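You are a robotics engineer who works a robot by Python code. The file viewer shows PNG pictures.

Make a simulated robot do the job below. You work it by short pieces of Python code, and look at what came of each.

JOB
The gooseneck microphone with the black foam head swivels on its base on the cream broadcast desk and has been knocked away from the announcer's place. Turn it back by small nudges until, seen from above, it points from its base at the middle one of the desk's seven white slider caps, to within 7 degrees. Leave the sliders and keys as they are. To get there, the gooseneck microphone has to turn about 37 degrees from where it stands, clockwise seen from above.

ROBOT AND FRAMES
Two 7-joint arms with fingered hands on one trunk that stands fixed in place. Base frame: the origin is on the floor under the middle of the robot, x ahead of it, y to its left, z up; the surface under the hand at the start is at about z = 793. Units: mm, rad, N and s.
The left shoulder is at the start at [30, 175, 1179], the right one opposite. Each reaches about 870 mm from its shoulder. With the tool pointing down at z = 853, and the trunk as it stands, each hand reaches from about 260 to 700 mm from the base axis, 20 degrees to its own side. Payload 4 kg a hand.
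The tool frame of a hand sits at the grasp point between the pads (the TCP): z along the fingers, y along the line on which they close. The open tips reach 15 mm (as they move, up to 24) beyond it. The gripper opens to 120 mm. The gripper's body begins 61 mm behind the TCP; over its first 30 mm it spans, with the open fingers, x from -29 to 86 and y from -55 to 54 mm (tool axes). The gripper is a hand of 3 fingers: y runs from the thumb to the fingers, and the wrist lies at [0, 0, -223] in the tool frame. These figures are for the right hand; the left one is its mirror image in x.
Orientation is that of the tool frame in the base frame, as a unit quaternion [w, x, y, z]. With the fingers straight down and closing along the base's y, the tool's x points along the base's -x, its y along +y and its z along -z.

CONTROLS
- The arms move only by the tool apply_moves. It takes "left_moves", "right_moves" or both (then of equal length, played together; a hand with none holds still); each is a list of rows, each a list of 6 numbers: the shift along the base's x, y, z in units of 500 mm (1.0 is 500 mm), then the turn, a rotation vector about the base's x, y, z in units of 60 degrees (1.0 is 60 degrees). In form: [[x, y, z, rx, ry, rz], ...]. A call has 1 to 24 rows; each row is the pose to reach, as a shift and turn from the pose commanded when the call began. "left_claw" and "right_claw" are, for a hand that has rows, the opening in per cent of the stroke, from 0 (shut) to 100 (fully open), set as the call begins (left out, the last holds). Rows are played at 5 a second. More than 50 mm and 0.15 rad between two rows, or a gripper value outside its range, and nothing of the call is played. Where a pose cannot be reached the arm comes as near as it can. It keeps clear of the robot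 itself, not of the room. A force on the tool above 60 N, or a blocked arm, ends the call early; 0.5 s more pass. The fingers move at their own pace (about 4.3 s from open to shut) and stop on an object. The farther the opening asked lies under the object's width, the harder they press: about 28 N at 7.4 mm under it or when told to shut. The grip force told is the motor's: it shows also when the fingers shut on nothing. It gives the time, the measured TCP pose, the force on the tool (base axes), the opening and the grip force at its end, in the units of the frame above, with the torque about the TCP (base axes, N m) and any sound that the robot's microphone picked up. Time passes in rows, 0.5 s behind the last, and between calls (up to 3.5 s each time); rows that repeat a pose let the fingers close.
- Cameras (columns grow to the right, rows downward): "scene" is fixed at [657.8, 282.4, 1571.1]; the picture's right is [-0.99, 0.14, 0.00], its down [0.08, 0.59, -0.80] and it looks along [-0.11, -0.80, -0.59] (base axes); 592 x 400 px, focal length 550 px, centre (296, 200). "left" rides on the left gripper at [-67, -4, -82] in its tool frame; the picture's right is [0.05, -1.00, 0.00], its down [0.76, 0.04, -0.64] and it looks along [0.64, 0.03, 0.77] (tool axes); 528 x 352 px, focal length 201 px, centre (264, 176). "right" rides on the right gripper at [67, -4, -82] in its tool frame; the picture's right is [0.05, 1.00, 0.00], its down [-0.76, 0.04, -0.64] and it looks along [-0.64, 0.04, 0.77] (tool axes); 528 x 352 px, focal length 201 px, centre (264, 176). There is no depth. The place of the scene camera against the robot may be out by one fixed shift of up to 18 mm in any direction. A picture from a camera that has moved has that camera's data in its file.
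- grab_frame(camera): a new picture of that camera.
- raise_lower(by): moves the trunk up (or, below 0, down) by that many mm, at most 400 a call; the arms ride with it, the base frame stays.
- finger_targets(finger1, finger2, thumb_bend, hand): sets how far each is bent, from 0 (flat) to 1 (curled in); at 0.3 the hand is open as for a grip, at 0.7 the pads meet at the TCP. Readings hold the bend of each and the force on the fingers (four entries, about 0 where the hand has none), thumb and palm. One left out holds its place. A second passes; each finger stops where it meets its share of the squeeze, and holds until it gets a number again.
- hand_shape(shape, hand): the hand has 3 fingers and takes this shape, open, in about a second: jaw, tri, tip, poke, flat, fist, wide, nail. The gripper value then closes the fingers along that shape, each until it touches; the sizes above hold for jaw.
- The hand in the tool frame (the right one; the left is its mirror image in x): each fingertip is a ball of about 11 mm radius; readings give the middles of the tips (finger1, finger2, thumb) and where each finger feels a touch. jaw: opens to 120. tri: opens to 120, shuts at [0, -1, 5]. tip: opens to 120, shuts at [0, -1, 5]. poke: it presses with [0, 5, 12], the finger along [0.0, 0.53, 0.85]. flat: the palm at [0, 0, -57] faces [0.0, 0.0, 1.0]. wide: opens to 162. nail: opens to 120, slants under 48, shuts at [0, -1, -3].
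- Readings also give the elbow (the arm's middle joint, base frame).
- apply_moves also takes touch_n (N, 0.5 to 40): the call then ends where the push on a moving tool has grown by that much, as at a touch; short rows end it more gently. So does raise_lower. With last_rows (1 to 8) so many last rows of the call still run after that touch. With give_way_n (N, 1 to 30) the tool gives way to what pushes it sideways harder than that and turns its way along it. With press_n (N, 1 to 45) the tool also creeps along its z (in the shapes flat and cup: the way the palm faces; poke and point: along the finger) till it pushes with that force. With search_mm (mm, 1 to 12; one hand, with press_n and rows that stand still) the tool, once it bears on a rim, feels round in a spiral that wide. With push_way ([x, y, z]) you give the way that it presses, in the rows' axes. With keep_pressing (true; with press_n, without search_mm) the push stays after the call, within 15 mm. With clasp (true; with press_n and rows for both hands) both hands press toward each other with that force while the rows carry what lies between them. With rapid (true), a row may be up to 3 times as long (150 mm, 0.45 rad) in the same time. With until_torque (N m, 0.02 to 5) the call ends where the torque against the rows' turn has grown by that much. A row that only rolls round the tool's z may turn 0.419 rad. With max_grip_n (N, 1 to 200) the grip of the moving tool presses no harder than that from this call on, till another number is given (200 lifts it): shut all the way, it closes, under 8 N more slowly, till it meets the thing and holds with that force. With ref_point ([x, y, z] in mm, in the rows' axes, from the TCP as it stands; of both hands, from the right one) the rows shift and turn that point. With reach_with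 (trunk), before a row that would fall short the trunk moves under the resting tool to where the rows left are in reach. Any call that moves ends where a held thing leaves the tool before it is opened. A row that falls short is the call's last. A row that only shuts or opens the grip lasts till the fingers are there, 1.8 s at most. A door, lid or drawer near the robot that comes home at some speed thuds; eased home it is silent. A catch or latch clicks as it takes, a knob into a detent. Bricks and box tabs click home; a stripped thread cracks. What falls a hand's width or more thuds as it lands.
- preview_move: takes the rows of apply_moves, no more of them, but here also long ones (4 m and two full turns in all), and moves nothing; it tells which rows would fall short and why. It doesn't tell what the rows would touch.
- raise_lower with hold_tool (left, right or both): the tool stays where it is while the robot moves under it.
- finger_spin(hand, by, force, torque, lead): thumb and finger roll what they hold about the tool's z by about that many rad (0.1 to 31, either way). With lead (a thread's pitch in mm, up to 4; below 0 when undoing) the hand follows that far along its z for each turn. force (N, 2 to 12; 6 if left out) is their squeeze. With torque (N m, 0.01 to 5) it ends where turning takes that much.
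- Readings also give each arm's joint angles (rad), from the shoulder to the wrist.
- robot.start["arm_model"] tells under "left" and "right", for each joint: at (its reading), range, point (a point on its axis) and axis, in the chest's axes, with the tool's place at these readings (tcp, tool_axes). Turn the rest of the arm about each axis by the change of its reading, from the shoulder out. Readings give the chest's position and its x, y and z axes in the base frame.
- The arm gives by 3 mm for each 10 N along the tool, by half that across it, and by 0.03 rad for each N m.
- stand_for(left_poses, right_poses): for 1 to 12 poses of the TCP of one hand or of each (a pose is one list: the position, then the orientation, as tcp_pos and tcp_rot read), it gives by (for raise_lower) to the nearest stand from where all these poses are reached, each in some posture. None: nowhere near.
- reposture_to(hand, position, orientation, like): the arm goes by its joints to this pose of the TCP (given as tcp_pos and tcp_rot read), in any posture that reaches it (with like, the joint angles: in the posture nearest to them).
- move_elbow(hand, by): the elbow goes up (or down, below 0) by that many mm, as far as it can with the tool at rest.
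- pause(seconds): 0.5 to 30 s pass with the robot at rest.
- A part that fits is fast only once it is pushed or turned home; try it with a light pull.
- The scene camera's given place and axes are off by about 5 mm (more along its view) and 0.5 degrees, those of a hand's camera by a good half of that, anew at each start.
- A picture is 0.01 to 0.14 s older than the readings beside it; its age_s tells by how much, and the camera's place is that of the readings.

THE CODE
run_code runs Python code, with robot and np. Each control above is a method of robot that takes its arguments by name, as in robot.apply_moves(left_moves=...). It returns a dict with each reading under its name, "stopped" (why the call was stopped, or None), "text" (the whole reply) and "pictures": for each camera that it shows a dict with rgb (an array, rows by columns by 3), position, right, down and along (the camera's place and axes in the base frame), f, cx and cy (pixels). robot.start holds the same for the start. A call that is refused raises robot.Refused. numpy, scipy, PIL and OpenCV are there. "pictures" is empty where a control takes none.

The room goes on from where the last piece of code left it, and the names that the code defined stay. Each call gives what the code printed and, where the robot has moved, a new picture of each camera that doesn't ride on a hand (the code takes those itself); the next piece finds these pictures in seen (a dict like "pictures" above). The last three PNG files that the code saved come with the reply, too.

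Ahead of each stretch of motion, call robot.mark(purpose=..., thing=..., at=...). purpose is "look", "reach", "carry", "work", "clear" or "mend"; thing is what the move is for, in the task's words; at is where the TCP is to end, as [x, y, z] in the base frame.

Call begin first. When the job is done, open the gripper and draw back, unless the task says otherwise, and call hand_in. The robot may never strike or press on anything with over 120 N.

Request:
begin()

```text
The code runs in /workdir/runs/start0.
time_s: 0.0
left_tcp_pos: [448.0, -3.8, 1175.5]
left_tcp_rot: [0.0, 0.0, 1.0, -0.001]
left_contact_force: [0.4, 0.0, -0.4]
left_torque: [-0.03, 0.0, -0.02]
left_gripper_width: 120.0
left_gripper_force: 0.0
left_shape: jaw
left_bend: [0.3, 0.3, 0.3]
left_finger forces: [0.0, 0.0, 0.0, 0.0, 0.0, 0.0]
left_fingertips: [[-15.0, 70.6, 5.5], [14.9, 71.0, 5.0], [-0.9, -71.9, 2.8]]
left_joint angles: [-0.637, 0.536, -0.154, 1.571, -0.243, 1.22, 2.173]
left_elbow: [193.8, 160.2, 1470.5]
right_tcp_pos: [390.0, -419.3, 1234.3]
right_tcp_rot: [-0.001, 0.0, 1.0, 0.0]
right_contact_force: [0.3, 0.6, 0.3]
right_torque: [-0.01, 0.03, 0.0]
right_gripper_width: 120.0
right_gripper_force: 0.0
right_shape: jaw
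right_bend: [0.3, 0.3, 0.3]
right_finger forces: [0.0, 0.0, 0.1, 0.0, 0.0, 0.0]
right_fingertips: [[15.4, 70.0, 4.3], [-15.0, 70.5, 4.9], [0.5, -71.7, 2.8]]
right_joint angles: [0.517, 0.12, 0.178, 1.51, -0.354, 1.403, -1.873]
right_elbow: [96.0, -317.7, 1474.4]
trunk travel left (down, up): [-241.0, 299.0]
chest position: [0.7, -0.3, 1179.6]
chest axes: [[1.0, 0.0004, -0.0003], [-0.0004, 1.0, 0.0], [0.0003, 0.0, 1.0]]
at 0 s; pictures: scene
```

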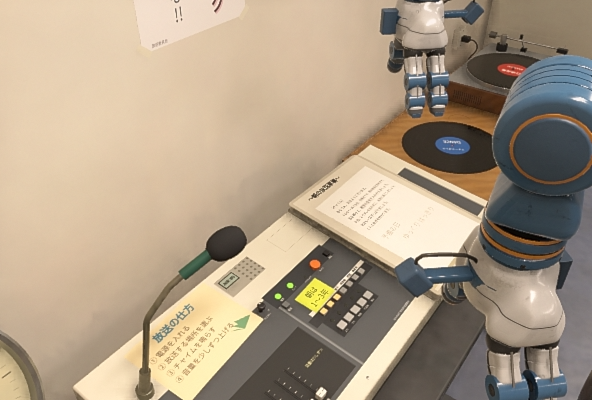

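```python
from PIL import Image
import json
print(robot.start.keys())
def save(p,name,s=2):
    im=Image.fromarray(p['rgb']); im=im.resize((im.width*s,im.height*s),Image.LANCZOS); im.save(name)
P0={}
for c in ['scene','left','right']:
    r=robot.grab_frame(camera=c)
    p=r['pictures'][c]; P0[c]=p
    print(c,{k:v for k,v in p.items() if k!='rgb'})
    save(p,c+'0.png')
print(robot.start['arm_model'])
```

```text
dict_keys(['stopped', 'text', 'time_s', 'left_tcp_pos', 'left_tcp_rot', 'left_contact_force', 'left_torque', 'left_gripper_width', 'left_gripper_force', 'left_shape', 'left_bend', 'left_finger forces', 'left_fingertips', 'left_joint angles', 'left_elbow', 'right_tcp_pos', 'right_tcp_rot', 'right_contact_force', 'right_torque', 'right_gripper_width', 'right_gripper_force', 'right_shape', 'right_bend', 'right_finger forces', 'right_fingertips', 'right_joint angles', 'right_elbow', 'trunk travel left (down, up)', 'chest position', 'chest axes', 'pictures', 'arm_model'])
scene {'position': array([ 657.8,  282.4, 1571.1]), 'right': array([-0.9902,  0.1398,  0.    ]), 'down': array([ 0.083 ,  0.5877, -0.8048]), 'along': array([-0.1126, -0.7969, -0.5935]), 'f': 549.5, 'cx': 296.0, 'cy': 200.0, 'age_s': 0.071}
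left {'position': array([ 515.5,   -8.9, 1256.9]), 'right': array([-0.0541, -0.9986, -0.0012]), 'down': array([-0.7638,  0.0406,  0.6442]), 'along': array([-0.6433,  0.0358, -0.7649]), 'f': 201.4, 'cx': 264.0, 'cy': 176.0, 'age_s': 0.038}
right {'position': array([ 322.4, -424.3, 1316.5]), 'right': array([-5.430e-02,  9.985e-01,  5.000e-04]), 'down': array([0.7636, 0.0412, 0.6443]), 'along': array([ 0.6434,  0.0353, -0.7648]), 'f': 201.4, 'cx': 264.0, 'cy': 176.0, 'age_s': 0.016}
{'left': {'at': [-0.63687, 0.53582, -0.15376, 1.57045, -0.24278, 1.22068, 2.17328], 'range': [[-2.25147, 2.25147], [-1.46608, 2.05949], [-2.56563, 2.56563], [0.03491, 2.56563], [-2.86234, 2.86234], [-2.00713, 2.00713], [-3.00197, 3.00197]], 'point': [[29.7, 120.2, -150.1], [29.6, 175.0, 0.2], [70.6, 176.0, 91.2], [194.0, 159.1, 291.4], [284.9, 107.2, 290.5], [446.7, -4.0, 219.0], [446.7, -4.0, 149.0]], 'axis': [[-0.0003, 0.3429, 0.9394], [0.5948, 0.7552, -0.2755], [-0.4102, -0.0096, -0.912], [0.4818, 0.8467, -0.2257], [-0.7745, 0.5319, 0.3424], [0.5663, 0.8242, 0.0003], [-0.0007, 0.0001, 1.0]], 'slides': [False, False, False, False, False, False, False], 'tcp': [446.8, -4.0, -3.6], 'tool_axes': [[-1.0, -0.0005, -0.0007], [-0.0005, 1.0, -0.0001], [0.0007, -0.0001, -1.0]]}, 'right': {'at': [0.51644, 0.12008, 0.17715, 1.50936, -0.35483, 1.40272, -1.87256], 'range': [[-2.25147, 2.25147], [-1.46608, 2.05949], [-2.56563, 2.56563], [0.03491, 2.56563], [-2.86234, 2.86234], [-2.00713, 2.00713], [-3.00197, 3.00197]], 'point': [[29.7, -120.1, -150.1], [29.6, -175.0, 0.2], [40.0, -214.5, 91.3], [97.9, -316.4, 295.8], [192.2, -358.8, 312.7], [388.8, -420.0, 277.8], [388.9, -419.9, 207.8]], 'axis': [[0.0003, 0.3429, -0.9394], [0.4937, 0.8169, 0.2983], [0.1039, -0.396, 0.9124], [0.3337, 0.878, 0.3431], [0.9416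, -0.2926, -0.167], [0.2969, 0.9549, 0.0005], [0.0005, 0.0004, -1.0]], 'slides': [False, False, False, False, False, False, False], 'tcp': [389.0, -419.9, 55.2], 'tool_axes': [[-1.0, -0.0003, -0.0005], [-0.0003, 1.0, 0.0004], [0.0005, 0.0004, -1.0]]}}
at 0 s; pictures: scene0.png, left0.png, right0.png
```

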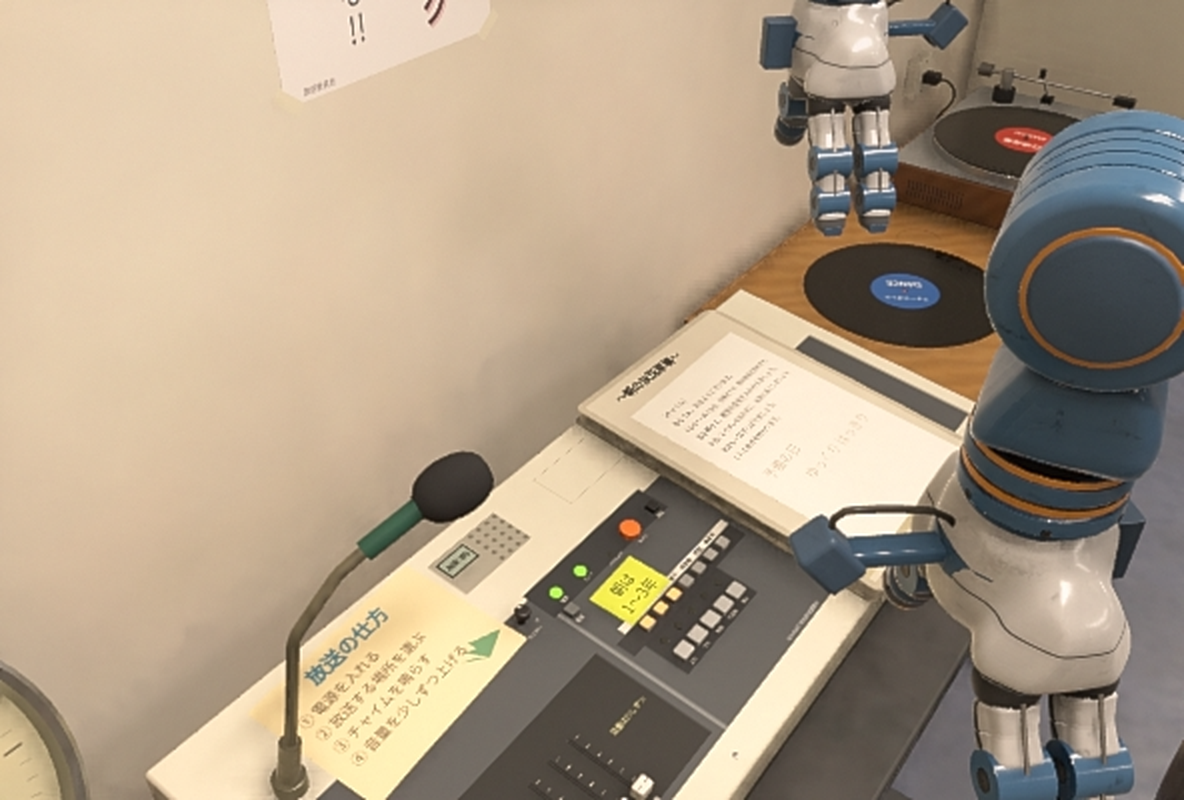

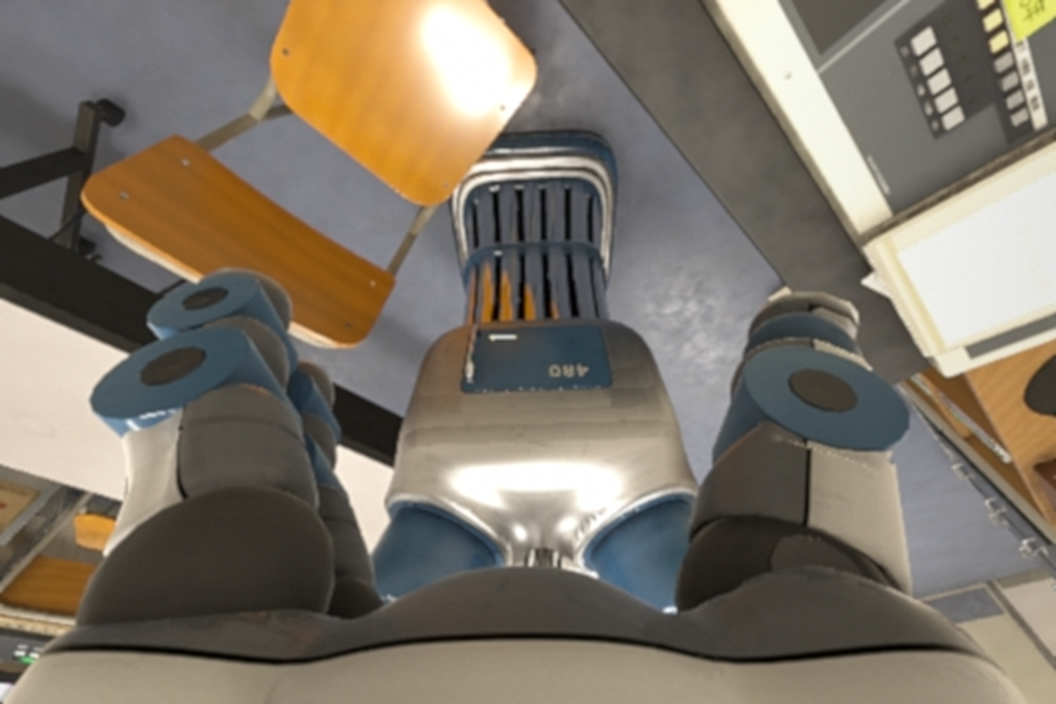

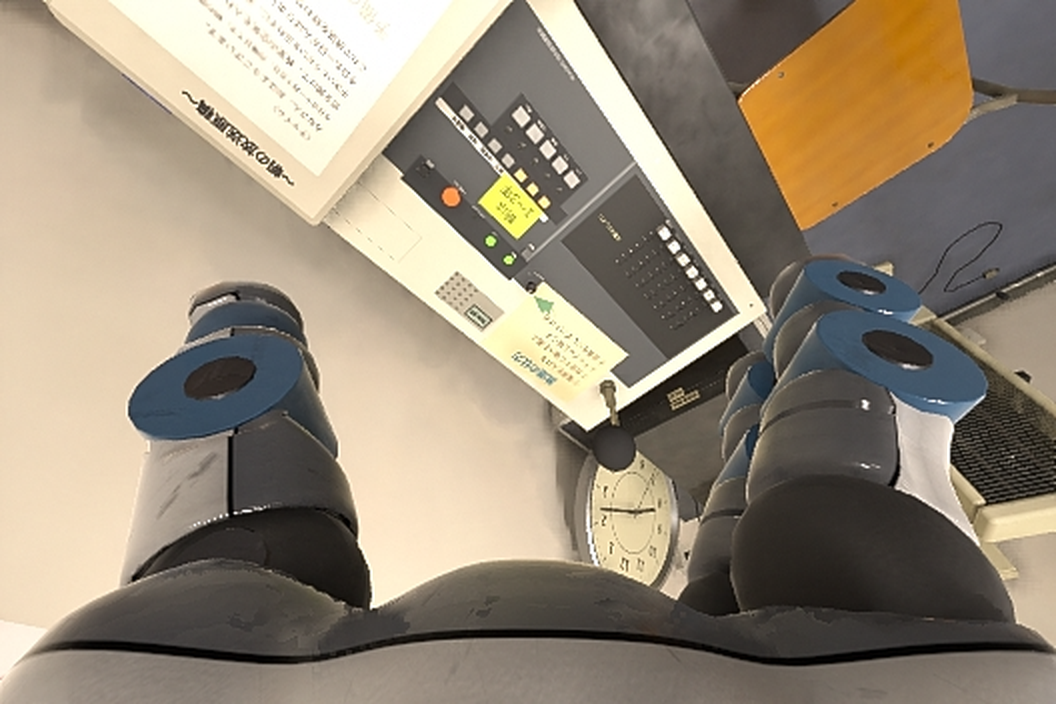

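```python
from PIL import ImageDraw
def crop(p,box,name,s=8,step=10,marks=()):
    im=Image.fromarray(p['rgb']).crop(box); im=im.resize((im.width*s,im.height*s),Image.BICUBIC)
    d=ImageDraw.Draw(im)
    for x in range(-(-box[0]//step)*step,box[2],step):
        d.line([((x-box[0])*s,0),((x-box[0])*s,8)],fill='red'); d.text(((x-box[0])*s+2,8),str(x),fill='red')
    for y in range(-(-box[1]//step)*step,box[3],step):
        d.line([(0,(y-box[1])*s),(8,(y-box[1])*s)],fill='red'); d.text((10,(y-box[1])*s),str(y),fill='red')
    for (u,v) in marks:
        X,Y=(u-box[0])*s,(v-box[1])*s
        d.line([(X-5,Y),(X+5,Y)],fill='cyan'); d.line([(X,Y-5),(X,Y+5)],fill='cyan')
    im.save(name)
crop(P0['scene'],(110,210,350,400),'a.png',5)
crop(P0['right'],(240,90,390,250),'b.png',7)
```

```text
at 0 s; pictures: a.png, b.png
```

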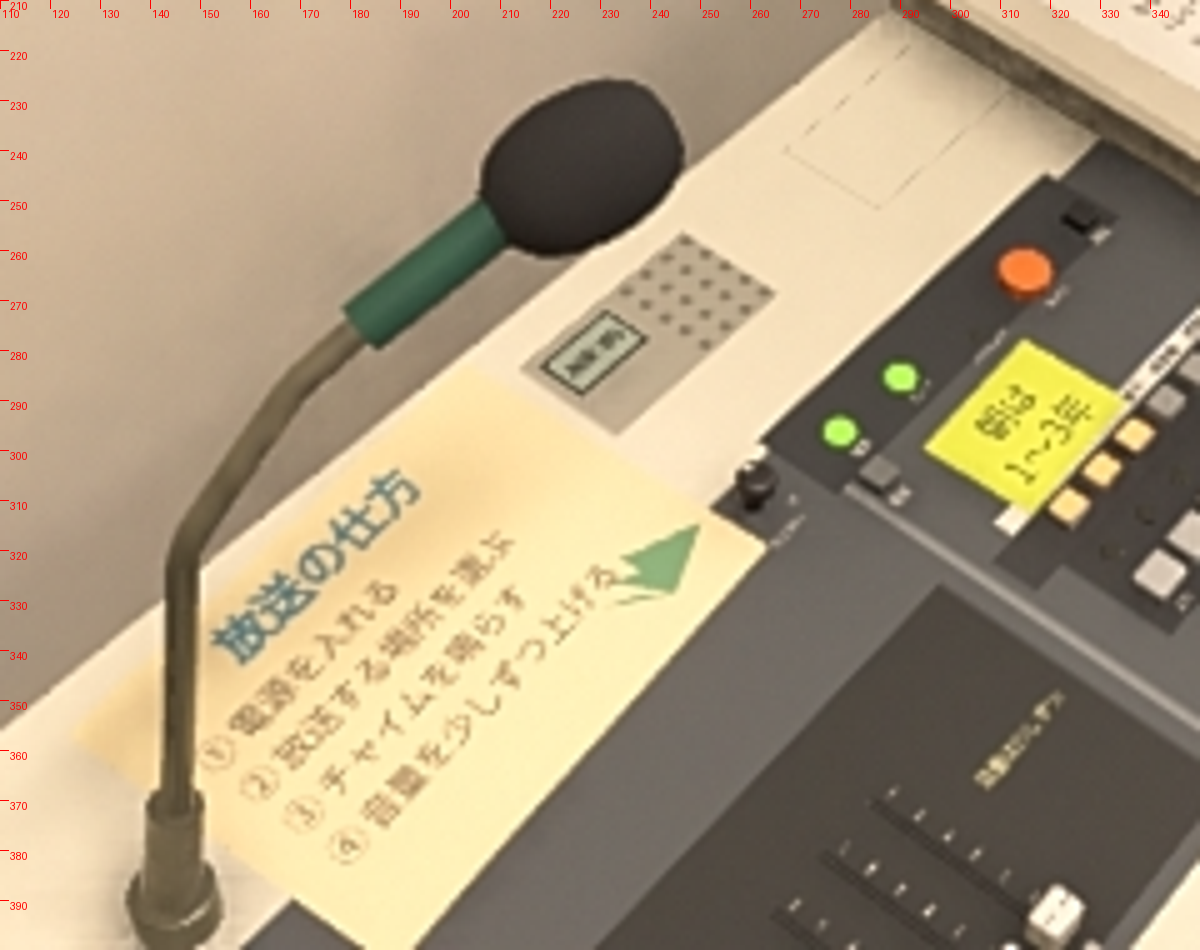

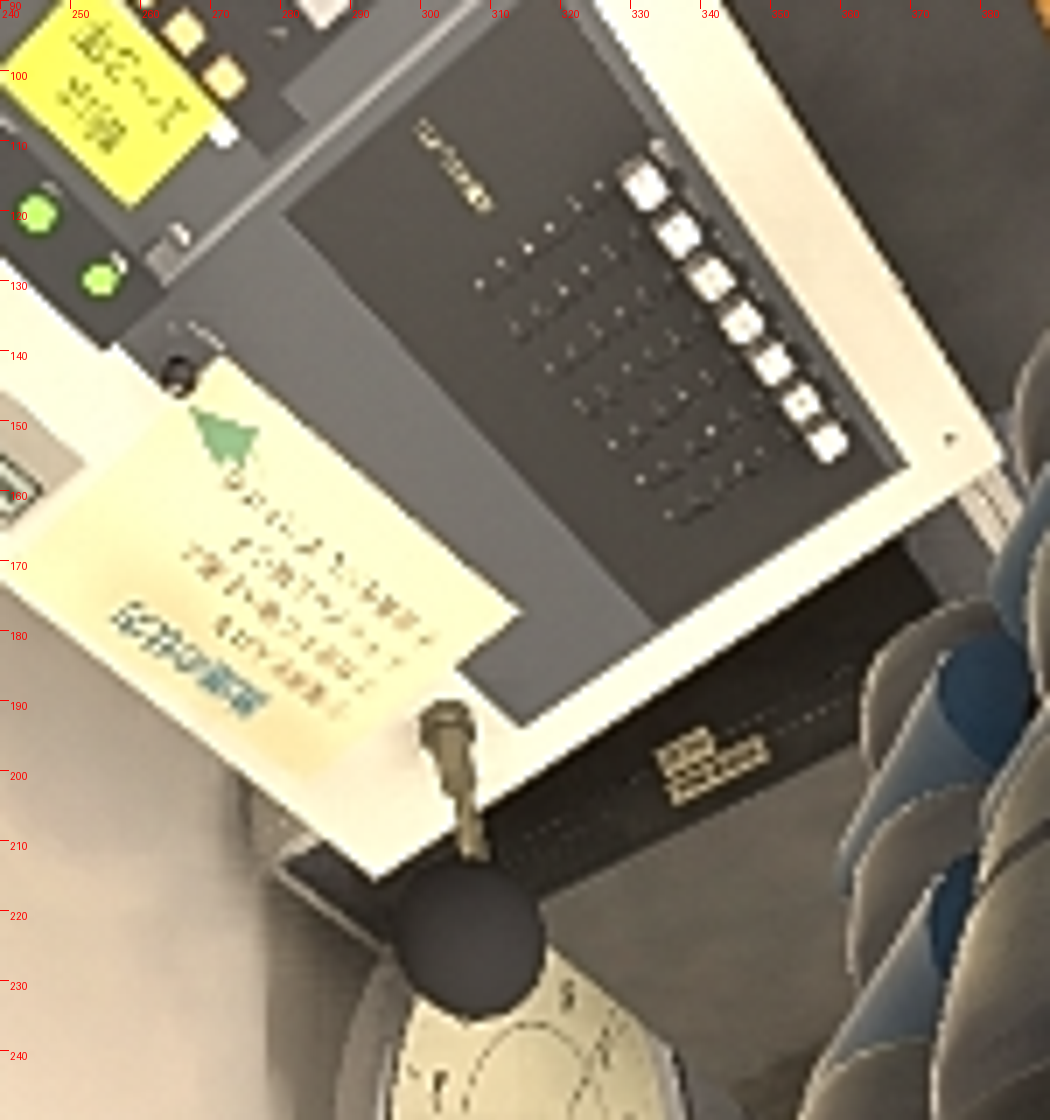

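```python
def ray(p,uv):
    d=p['along']+p['right']*(uv[0]-p['cx'])/p['f']+p['down']*(uv[1]-p['cy'])/p['f']
    return np.array(p['position'],float),d/np.linalg.norm(d)
def tri(obs):
    A=np.zeros((3,3));b=np.zeros(3)
    R=[ray(p,uv) for p,uv in obs]
    for o,d in R:
        M=np.eye(3)-np.outer(d,d);A+=M;b+=M@o
    X=np.linalg.solve(A,b)
    return X,[((np.eye(3)-np.outer(d,d))@(o-X)).round(1) for o,d in R]
def proj(p,X):
    v=np.array(X)-p['position'];z=v@p['along']
    return np.array([p['cx']+p['f']*(v@p['right'])/z,p['cy']+p['f']*(v@p['down'])/z])
def onz(p,uv,z):
    o,d=ray(p,uv);return o+d*(z-o[2])/d[2]
S=lambda x,y:(110+x/5,210+y/5)
Rr=lambda x,y:(240+x/7,90+y/7)
F={'g1':(S(840,432),Rr(101,280)),'g2':(S(900,377),Rr(37,214)),'orange':(S(1025,270),(225.5,98.7)),
'cap1':(S(1056,908),Rr(645,186)),'head':(S(583,167),Rr(471,938)),'base':(S(174,900),Rr(447,728)),
'arrow':(S(699,523),Rr(190,407)),'papercorner':(S(767,547),Rr(220,355)),'panelcorner':(S(941,585),Rr(283,213)),
'stickyL':(S(923,447),Rr(130,209)),'greycorner':(S(294,899),Rr(524,727)),'deskcorner':((73,387.5),Rr(377,879)),'key1':(S(1068,506),Rr(224,77)),'basetop':(S(175,800),Rr(460,785))}
for k,(a,b) in F.items():
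    X,e=tri([(P0['scene'],a),(P0['right'],b)]);print(k,X.round(1),e[0])
```

```text
g1 [ 587.4 -438.   810.2] [ 2.5 -1.7  1.4]
g2 [ 561.2 -463.1  810.3] [ 2.7 -1.7  1.4]
orange [ 504.4 -511.2  814.6] [ 2.7 -1.7  1.2]
cap1 [ 541.3 -231.   801.6] [ 3.  -1.6  0.6]
head [ 671.  -314.9 1057.5] [ 1.6 -1.3  1.6]
base [ 817.8 -259.3  820.4] [ 2.1 -1.5  1.6]
arrow [ 643.3 -399.2  811.5] [ 2.5 -1.7  1.5]
papercorner [ 619.9 -388.1  807.6] [ 2.4 -1.6  1.3]
panelcorner [ 559.4 -368.   801. ] [ 2.3 -1.4  0.9]
stickyL [ 557.5 -427.5  809. ] [ 2.4 -1.5  1.1]
greycorner [ 777.9 -233.7  853.7] [-0.4  0.3 -0.3]
deskcorner [ 929.4 -277.4  825. ] [ 1.  -0.8  0.9]
key1 [ 507.6 -395.5  804.1] [ 2.8 -1.6  0.9]
basetop [ 810.2 -261.6  865.9] [ 2.2 -1.6  1.7]
at 0 s; pictures: none, as the robot has not moved
```

```python
crop(P0['left'],(370,0,528,190),'a.png',6)
crop(P0['right'],(150,0,340,140),'b.png',6)
crop(P0['scene'],(250,230,440,400),'c.png',6)
```

```text
at 0 s; pictures: a.png, b.png, c.png
```

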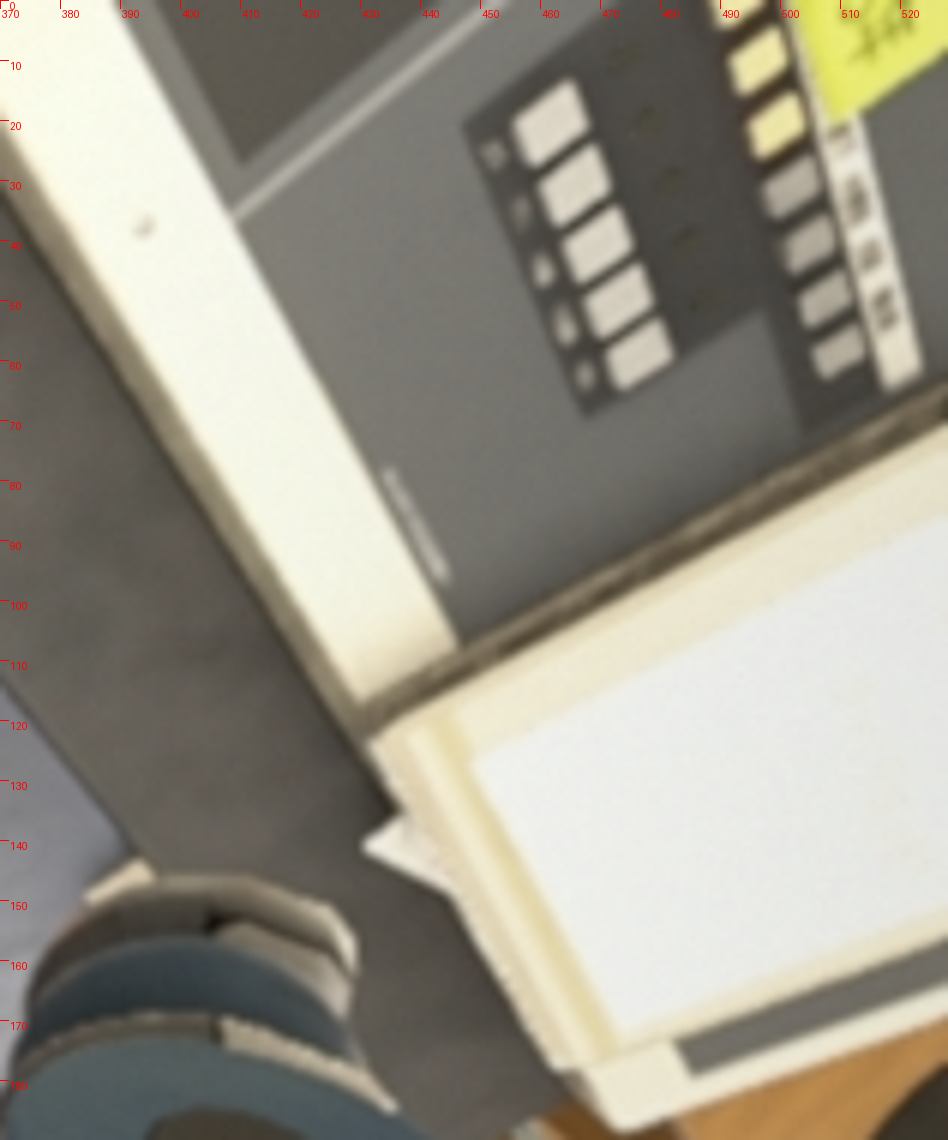

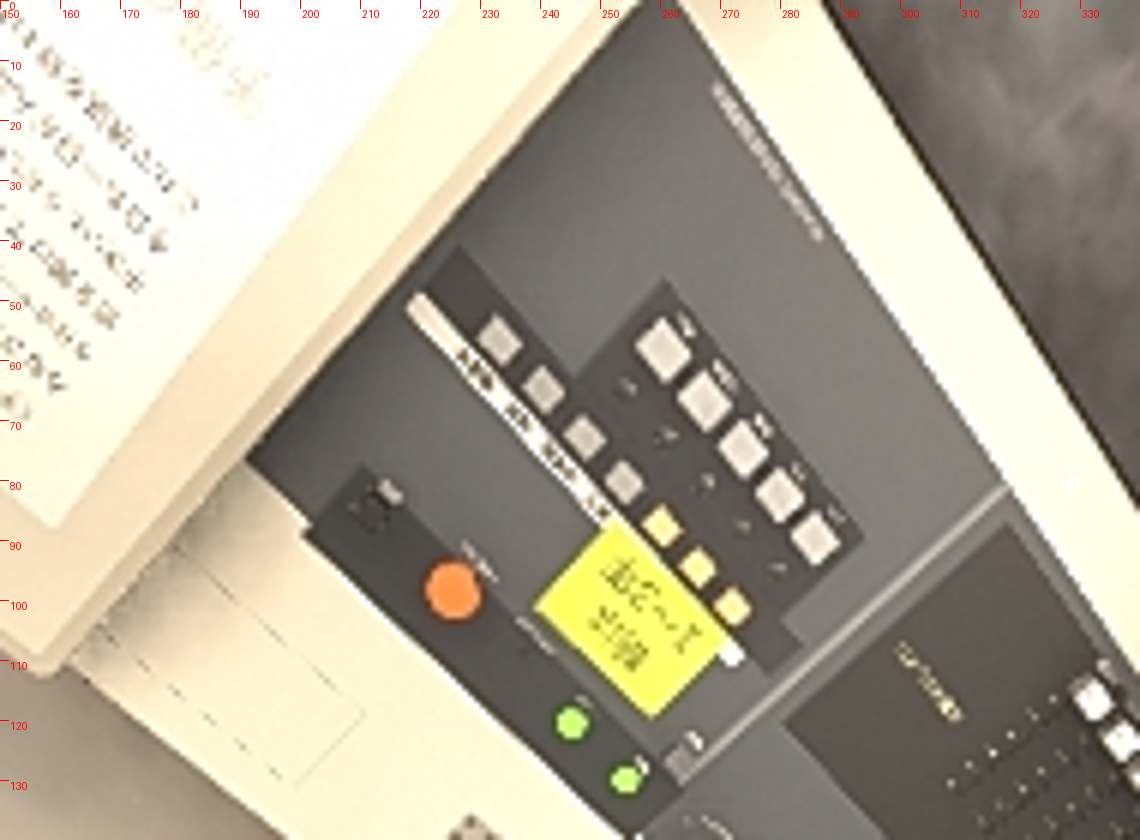

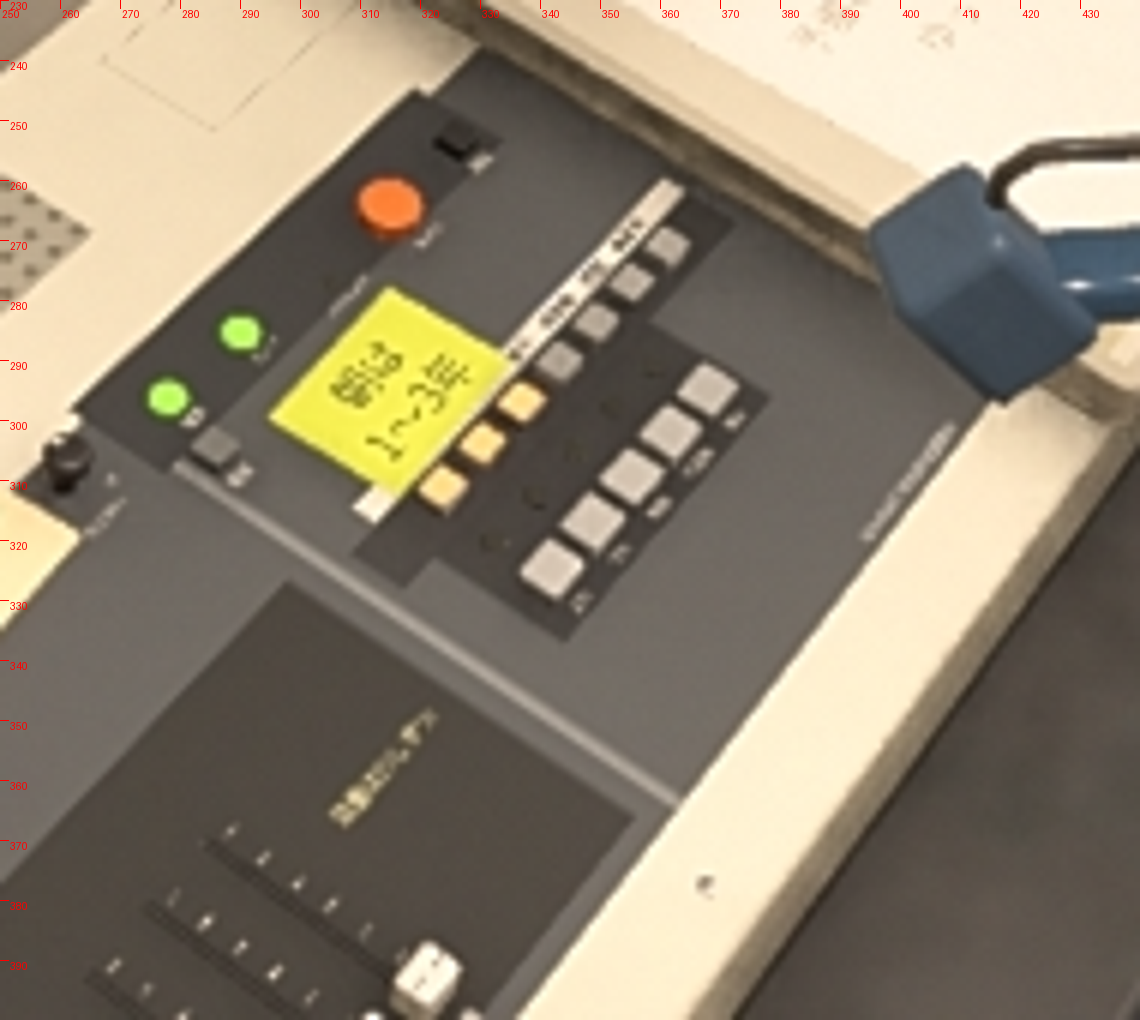

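```python
from scipy.optimize import least_squares
from scipy.spatial.transform import Rotation as Rot
L6=lambda x,y:(370+x/6,y/6); R6=lambda x,y:(150+x/6,y/6); S6=lambda x,y:(250+x/6,230+y/6)
O={k:{'scene':a,'right':b} for k,(a,b) in F.items() if k not in('greycorner','basetop')}
O['grey']={'scene':S(294,899),'right':Rr(455,668)}
O['w1']={'scene':S6(552,568),'right':R6(815,538),'left':L6(551,122)}
O['w3']={'scene':S6(632,475),'right':R6(743,448),'left':L6(597,245)}
O['w5']={'scene':S6(708,388),'right':R6(663,349),'left':L6(639,355)}
O['y3']={'scene':S6(522,400),'right':R6(661,526),'left':L6(777,127)}
O['k7']={'scene':S6(667,245),'right':R6(500,338),'left':L6(838,353)}
O['pc']={'scene':S6(635,818),'right':R6(1007,522),'left':L6(242,166)}
O['kc']={'scene':S6(770,398),'right':R6(665,277),'left':L6(585,419)}
O['dash']={'scene':S6(214,130),'right':R6(365,714)}
O['screw']={'scene':S6(706,885),'left':L6(143,227)}
cams=['scene','right','left']
def adj(p,x):
    R=Rot.from_rotvec(x[3:]).as_matrix();q=dict(p);q['position']=p['position']+x[:3]
    for k in('right','down','along'):q[k]=R@p[k]
    return q
keys=list(O)
X0=np.array([tri([(P0[c],uv) for c,uv in O[k].items()])[0] for k in keys])
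sig=np.array([9,9,9,.006,.006,.006]+[2,2,2,.004,.004,.004]*2)
def res(x):
    C={c:adj(P0[c],x[6*i:6*i+6]) for i,c in enumerate(cams)};X=x[18:].reshape(-1,3)
    r=[x[:18]/sig]
    for k,Xk in zip(keys,X):
        for c,uv in O[k].items(): r.append((proj(C[c],Xk)-uv)/(0.8 if k in('base','deskcorner','head') else 0.35))
    return np.concatenate(r)
sol=least_squares(res,np.r_[np.zeros(18),X0.ravel()],x_scale=np.r_[sig,np.ones(X0.size)])
print(sol.cost,sol.x[:18].reshape(3,6).round(4))
C={c:adj(P0[c],sol.x[6*i:6*i+6]) for i,c in enumerate(cams)}
PT=dict(zip(keys,sol.x[18:].reshape(-1,3)))
for k in keys:print(k,PT[k].round(1),[(proj(C[c],PT[k])-uv).round(1) for c,uv in O[k].items()])
caps=[onz(C['right'],Rr(*uv),PT['cap1'][2]) for uv in [(645,186),(678,233),(710,278),(742,321),(772,363),(801,403),(828,442)]]
print(np.round(caps,1))
B=PT['base'];H=PT['head']
ang=lambda X:np.degrees(np.arctan2(X[1]-B[1],X[0]-B[0]))%360
print(ang(H),ang(caps[3]),np.linalg.norm((H-B)[:2]))
print('back edge',onz(C['scene'],S(0,729),PT['deskcorner'][2]),onz(C['scene'],S(880,20),PT['deskcorner'][2]))
# neck profile in its vertical plane
u=np.r_[(H-B)[:2],0];u/=np.linalg.norm(u);n=np.cross([0,0,1],u)
for nm,uv in [('collar',S(175,800)),('bend1',S(183,550)),('bend2',S(290,395)),('sleeve0',S(362,325)),('sleeve1',S(495,222)),('tip',S(668,112))]:
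    o,d=ray(C['scene'],uv);X=o+d*((B-o)@n)/(d@n);print(nm,X.round(1),((X-B)@u).round(1))
print('head radius',10.8/201.4*((H-C['right']['position'])@C['right']['along']),16.2/549.5*((H-C['scene']['position'])@C['scene']['along']))
```

```text
4.187307886726453 [[-4.2641e+00 -2.2909e+00 -1.6196e+00  1.6000e-03 -1.3000e-03 -4.9000e-03]
 [ 4.8430e-01 -5.4880e-01 -8.4380e-01 -1.1000e-03  2.0000e-04 -1.0000e-03]
 [-2.7380e-01  6.6180e-01  9.2380e-01 -1.2000e-03  1.1000e-03  1.8000e-03]]
g1 [ 583.5 -437.6  811.6] [array([0., 0.]), array([-0.,  0.])]
g2 [ 557.3 -462.5  811.7] [array([0., 0.]), array([-0. ,  0.1])]
orange [ 500.7 -510.1  815.8] [array([-0., -0.]), array([ 0., -0.])]
cap1 [ 538.6 -231.6  801.8] [array([0.2, 0.1]), array([-0.2,  0.2])]
head [ 666.1 -316.  1057.9] [array([0., 0.]), array([-0. ,  0.1])]
base [ 813.3 -261.   821.8] [array([0.1, 0.1]), array([-0.2,  0.2])]
arrow [ 639.2 -399.3  813. ] [array([0.1, 0. ]), array([-0.1,  0.1])]
papercorner [ 615.9 -388.2  808.8] [array([0., 0.]), array([-0.,  0.])]
panelcorner [ 555.8 -367.9  801.7] [array([-0.1, -0.1]), array([ 0.1, -0.1])]
stickyL [ 553.7 -427.1  810.1] [array([-0.1, -0. ]), array([ 0.1, -0.1])]
deskcorner [ 923.6 -278.9  826.3] [array([-0.1, -0.1]), array([ 0.1, -0.2])]
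key1 [ 504.3 -395.3  804.6] [array([0., 0.]), array([-0.,  0.])]
grey [ 777.8 -261.5  814.4] [array([-0.1, -0.1]), array([ 0.1, -0.2])]
w1 [ 476.7 -363.2  799.8] [array([-0.1,  0. ]), array([-0. ,  0.1]), array([0. , 0.1])]
w3 [ 444.3 -395.5  800. ] [array([0. , 0.1]), array([-0.,  0.]), array([0.1, 0. ])]
w5 [ 411.9 -428.2  799.7] [array([-0. ,  0.1]), array([ 0., -0.]), array([0.1, 0. ])]
y3 [ 472.9 -426.1  805.8] [array([0., 0.]), array([ 0.1, -0.2]), array([ 0.1, -0.1])]
k7 [ 410.6 -488.3  805. ] [array([0.2, 0.1]), array([ 0. , -0.1]), array([ 0.1, -0.1])]
pc [ 469.6 -282.3  786.3] [array([-0.2, -0.2]), array([ 0. , -0.1]), array([-0.2, -0. ])]
kc [ 390.6 -428.8  791.6] [array([ 0. , -0.1]), array([-0.1,  0.2]), array([-0.1,  0.1])]
dash [ 554.1 -551.4  819. ] [array([-0., -0.]), array([ 0., -0.])]
screw [ 454.9 -257.7  785.7] [array([0., 0.]), array([ 0., -0.])]
[[ 538.  -231.4  801.8]
 [ 556.3 -213.4  801.8]
 [ 574.6 -195.1  801.8]
 [ 592.8 -176.3  801.8]
 [ 611.4 -157.7  801.8]
 [ 629.9 -138.9  801.8]
 [ 648.8 -120.4  801.8]]
200.48959814658772 158.99007383608267 157.16812763872994
back edge [ 873.87271195 -332.07988629  826.33264484] [ 538.19618615 -665.58772259  826.33264484]
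collar [ 806.  -263.7  867.3] 7.8
bend1 [ 787.9 -270.5  969. ] 27.2
bend2 [ 752.5 -283.7 1012.5] 64.9
sleeve0 [ 730.8 -291.8 1028.7] 88.0
sleeve1 [ 691.8 -306.4 1049.1] 129.7
tip [ 640.8 -325.5 1067.4] 184.1
head radius 22.608104009973193 22.908115182341156
at 0 s; pictures: none, as the robot has not moved
```

```python
def q2R(q): return Rot.from_quat([q[1],q[2],q[3],q[0]])
def R2q(R): x=R.as_quat(); return [x[3],x[0],x[1],x[2]]
RH=np.linalg.norm((H-B)[:2]); A0=ang(H); AT=ang(caps[3])
LEAN=np.radians(35)
def pose(a,gap):
    a=np.radians(a);u=np.array([np.cos(a),np.sin(a),0]);t=np.array([np.sin(a),-np.cos(a),0])
    z=-u*np.sin(LEAN)+np.array([0,0,-1])*np.cos(LEAN);M=np.c_[t,np.cross(z,t),z]
    h=np.r_[B[:2],H[2]]+RH*u
    return h-M@np.array([15+11+23+gap,12,4]),Rot.from_matrix(M)
def rows(poses,p0,R0): return [list(map(float,np.r_[(p-p0)/500,(R*R0.inv()).as_rotvec()/np.radians(60)])) for p,R in poses]
p0=np.array(robot.start['right_tcp_pos']);R0=q2R(robot.start['right_tcp_rot'])
p1,R1=pose(A0,15);print(p1,R2q(R1))
M1=R1.as_matrix()
ctrl=p1-M1[:,2]*70-M1[:,0]*8+(p0-p1)*0.2
dR=(R1*R0.inv()).as_rotvec()
path=[]
N=22
for i in range(1,N+1):
    s=i/N;s=s*s*(3-2*s);w=min(1,i/(N-4));w=w*w*(3-2*w)
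    path.append(((1-s)**2*p0+2*s*(1-s)*ctrl+s*s*p1,Rot.from_rotvec(dR*w)*R0))
rw=rows(path,p0,R0)
d=np.diff(np.r_[np.zeros((1,6)),rw],axis=0);print(np.linalg.norm(d[:,:3],axis=1).max()*500,np.linalg.norm(d[:,3:],axis=1).max()*np.radians(60))
for p,R in path[10:]:print(p.round(),'head in tool',R.inv().apply(H-p).round(),'wall',((p-PT['deskcorner'])@[.705,-.709,0]).round())
print(robot.preview_move(right_moves=rw)['text'])
print(robot.preview_move(right_moves=rows(path[1::2]+[pose(a,0) for a in np.linspace(A0,AT-3,6)],p0,R0))['text'])
```

```text
[ 677.12014964 -380.21675092 1054.32069725] [np.float64(0.17142375922625894), np.float64(0.5436867037635656), np.float64(0.7835692632404647), np.float64(0.24705843970251593)]
23.91996686702152 0.11132047173887129
[ 559. -405. 1146.] head in tool [ -2.  92. 137.] wall -168.0
[ 578. -402. 1134.] head in tool [ 19.  76. 121.] wall -156.0
[ 596. -399. 1122.] head in tool [ 34.  61. 104.] wall -146.0
[ 612. -396. 1110.] head in tool [46. 48. 87.] wall -136.0
[ 627. -393. 1099.] head in tool [54. 36. 70.] wall -128.0
[ 640. -390. 1088.] head in tool [59. 27. 54.] wall -121.0
[ 651. -388. 1079.] head in tool [61. 21. 40.] wall -115.0
[ 660. -385. 1071.] head in tool [63. 17. 27.] wall -110.0
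[ 668. -383. 1064.] head in tool [63. 15. 17.] wall -107.0
[ 673. -382. 1059.] head in tool [64. 13. 10.] wall -104.0
[ 676. -381. 1055.] head in tool [64. 12.  6.] wall -102.0
[ 677. -380. 1054.] head in tool [64. 12.  4.] wall -102.0
every row is in reach
right fingertips at the last pose, as now bent (base frame): [[728.0, -346.0, 1090.0], [738.0, -374.0, 1090.0], [623.0, -401.0, 1010.0]]
every row is in reach
right fingertips at the last pose, as now bent (base frame): [[699.0, -248.0, 1090.0], [687.0, -276.0, 1090.0], [586.0, -214.0, 1010.0]]
at 0 s; pictures: scene
```

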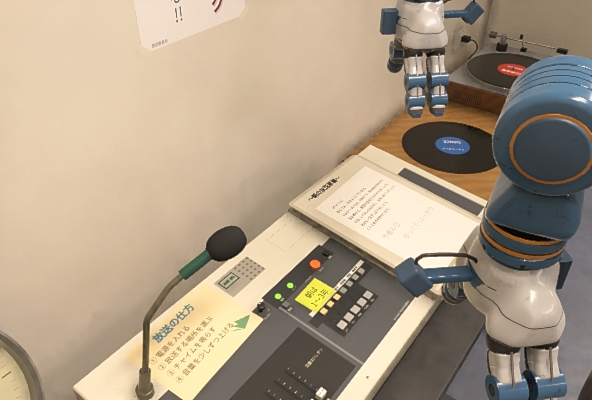

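```python
robot.mark(purpose="reach",thing="gooseneck microphone's foam head",at=[float(v) for v in p1])
r=robot.apply_moves(right_moves=rw,right_claw=0)
print(r['text'])
cmd=(p1,R1)
P1={c:robot.grab_frame(camera=c)['pictures'][c] for c in['scene','right']}
save(P1['scene'],'a.png');save(P1['right'],'b.png')
print(proj(P1['right'],H),proj(P1['right'],B))
```

```text
time_s: 5.7
left_tcp_pos: [447.9, -3.8, 1175.7]
left_tcp_rot: [0.0, 0.0, 1.0, -0.001]
left_contact_force: [-0.3, 0.3, 0.3]
left_torque: [0.01, 0.02, 0.02]
left_gripper_width: 120.0
left_gripper_force: 0.1
left_shape: jaw
left_bend: [0.3, 0.3, 0.3]
left_finger forces: [0.0, 0.1, 0.0, 0.0, 0.0, 0.0]
left_fingertips: [[-15.0, 70.6, 5.5], [14.9, 71.0, 5.0], [-0.9, -71.9, 2.8]]
left_joint angles: [-0.637, 0.536, -0.154, 1.571, -0.243, 1.222, 2.173]
left_elbow: [193.8, 160.2, 1470.5]
right_tcp_pos: [676.5, -380.7, 1053.6]
right_tcp_rot: [0.172, 0.543, 0.784, 0.246]
right_contact_force: [0.4, 0.2, 0.4]
right_torque: [-0.01, -0.01, 0.01]
right_gripper_width: 0.0
right_gripper_force: 3.7
right_shape: jaw
right_bend: [0.73, 0.73, 0.7]
right_finger forces: [0.0, 0.1, 0.0, 0.0, 0.1, 0.1]
right_fingertips: [[18.0, 3.5, 5.3], [-17.3, 3.6, 5.4], [-0.1, -4.9, 1.3]]
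right_joint angles: [0.435, 0.812, 0.089, 1.084, 0.086, 0.686, -0.906]
right_elbow: [274.1, -347.9, 1331.9]
right joints allow a turn about the tool's z of: [4.363, -2.618]
trunk travel left (down, up): [-241.0, 299.0]
chest position: [0.8, -0.3, 1179.6]
chest axes: [[1.0, 0.0003, -0.0004], [-0.0003, 1.0, 0.0], [0.0004, 0.0, 1.0]]
[314.47210258  26.07775038] [271.96086029  10.84947212]
at 6 s; pictures: scene, a.png, b.png
```

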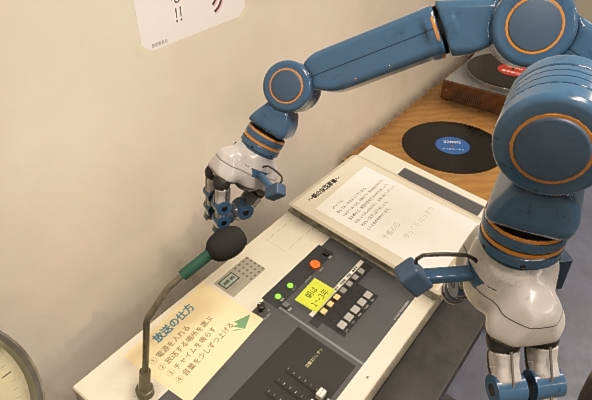

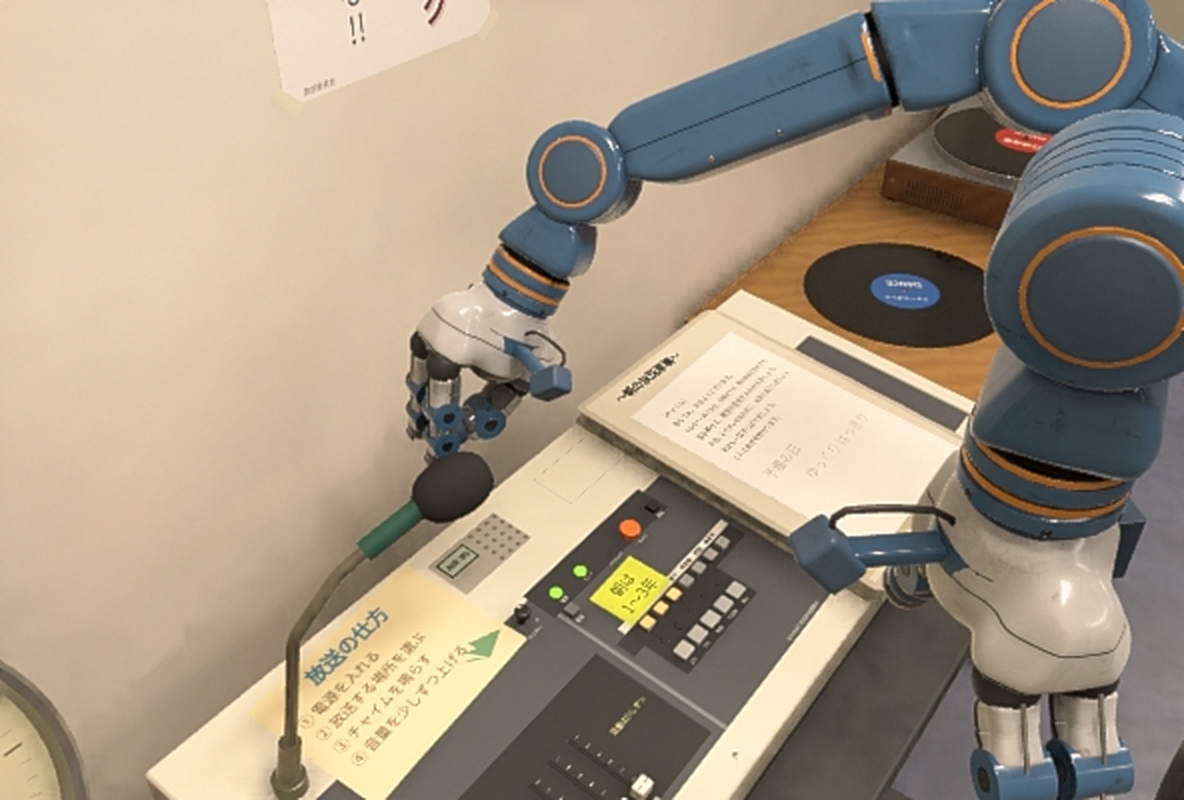

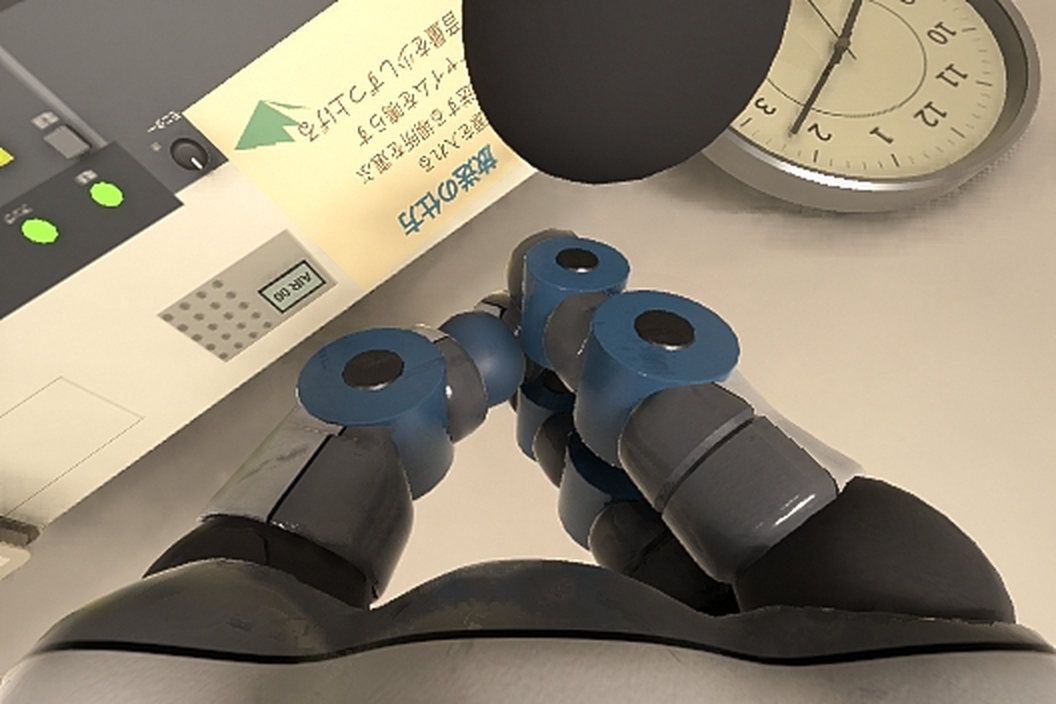

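```python
import cv2
def pose(a,gap):
    a=np.radians(a);u=np.array([np.cos(a),np.sin(a),0]);t=np.array([np.sin(a),-np.cos(a),0])
    z=-u*np.sin(LEAN)+np.array([0,0,-1])*np.cos(LEAN);M=np.c_[t,np.cross(z,t),z]
    h=np.r_[B[:2],H[2]]+RH*u
    return h-M@np.array([18+11+23+gap,8,-2]),Rot.from_matrix(M)
def hp(a): return np.r_[B[:2],H[2]]+RH*np.array([np.cos(np.radians(a)),np.sin(np.radians(a)),0])
def show(r):
    print({k:r[k] for k in r if k=='stopped' or (k.startswith('right') and any(s in k for s in('tcp','force','torque','touch','tips')))})
def look(a):
    P={c:robot.grab_frame(camera=c)['pictures'][c] for c in['scene','right']}
    u=np.array([np.cos(np.radians(a)),np.sin(np.radians(a)),0])
    mk=[proj(C['scene'],np.r_[B[:2],z]+rr*u) for rr,z in[(7.8,867.3),(27.2,969),(64.9,1012.5),(88,1028.7),(129.7,1049.1),(RH,H[2])]]
    crop(P['scene'],(110,190,350,400),'a.png',5,marks=mk);save(P['right'],'b.png');return P
pa,Ra=pose(A0,2)
ps=[(cmd[0]+(pa-cmd[0])*s,Ra) for s in(.33,.67,1)]+[pose(a,0) for a in np.linspace(A0-1,A0-8.3,6)]+[pose(A0-8.3,0),pose(A0-8.3,4)]
robot.mark(purpose="work",thing="gooseneck microphone, first small nudge clockwise",at=[float(v) for v in ps[-1][0]])
r=robot.apply_moves(right_moves=rows(ps,*cmd),touch_n=12)
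show(r);cmd=ps[-1]
P2=look(A0-8.3)
```

```text
{'stopped': None, 'right_tcp_pos': [665.1, -351.7, 1051.0], 'right_tcp_rot': [0.189, 0.6, 0.742, 0.234], 'right_contact_force': [0.0, 0.1, 0.0], 'right_torque': [0.04, 0.0, -0.01], 'right_gripper_force': 3.2, 'right_finger forces': [0.1, 0.0, 0.0, 0.0, 0.1, 0.0], 'right_fingertips': [[17.3, 3.4, 4.5], [-16.8, 3.8, 4.8], [0.6, -6.2, 1.9]]}
at 9 s; pictures: scene, a.png, b.png
```

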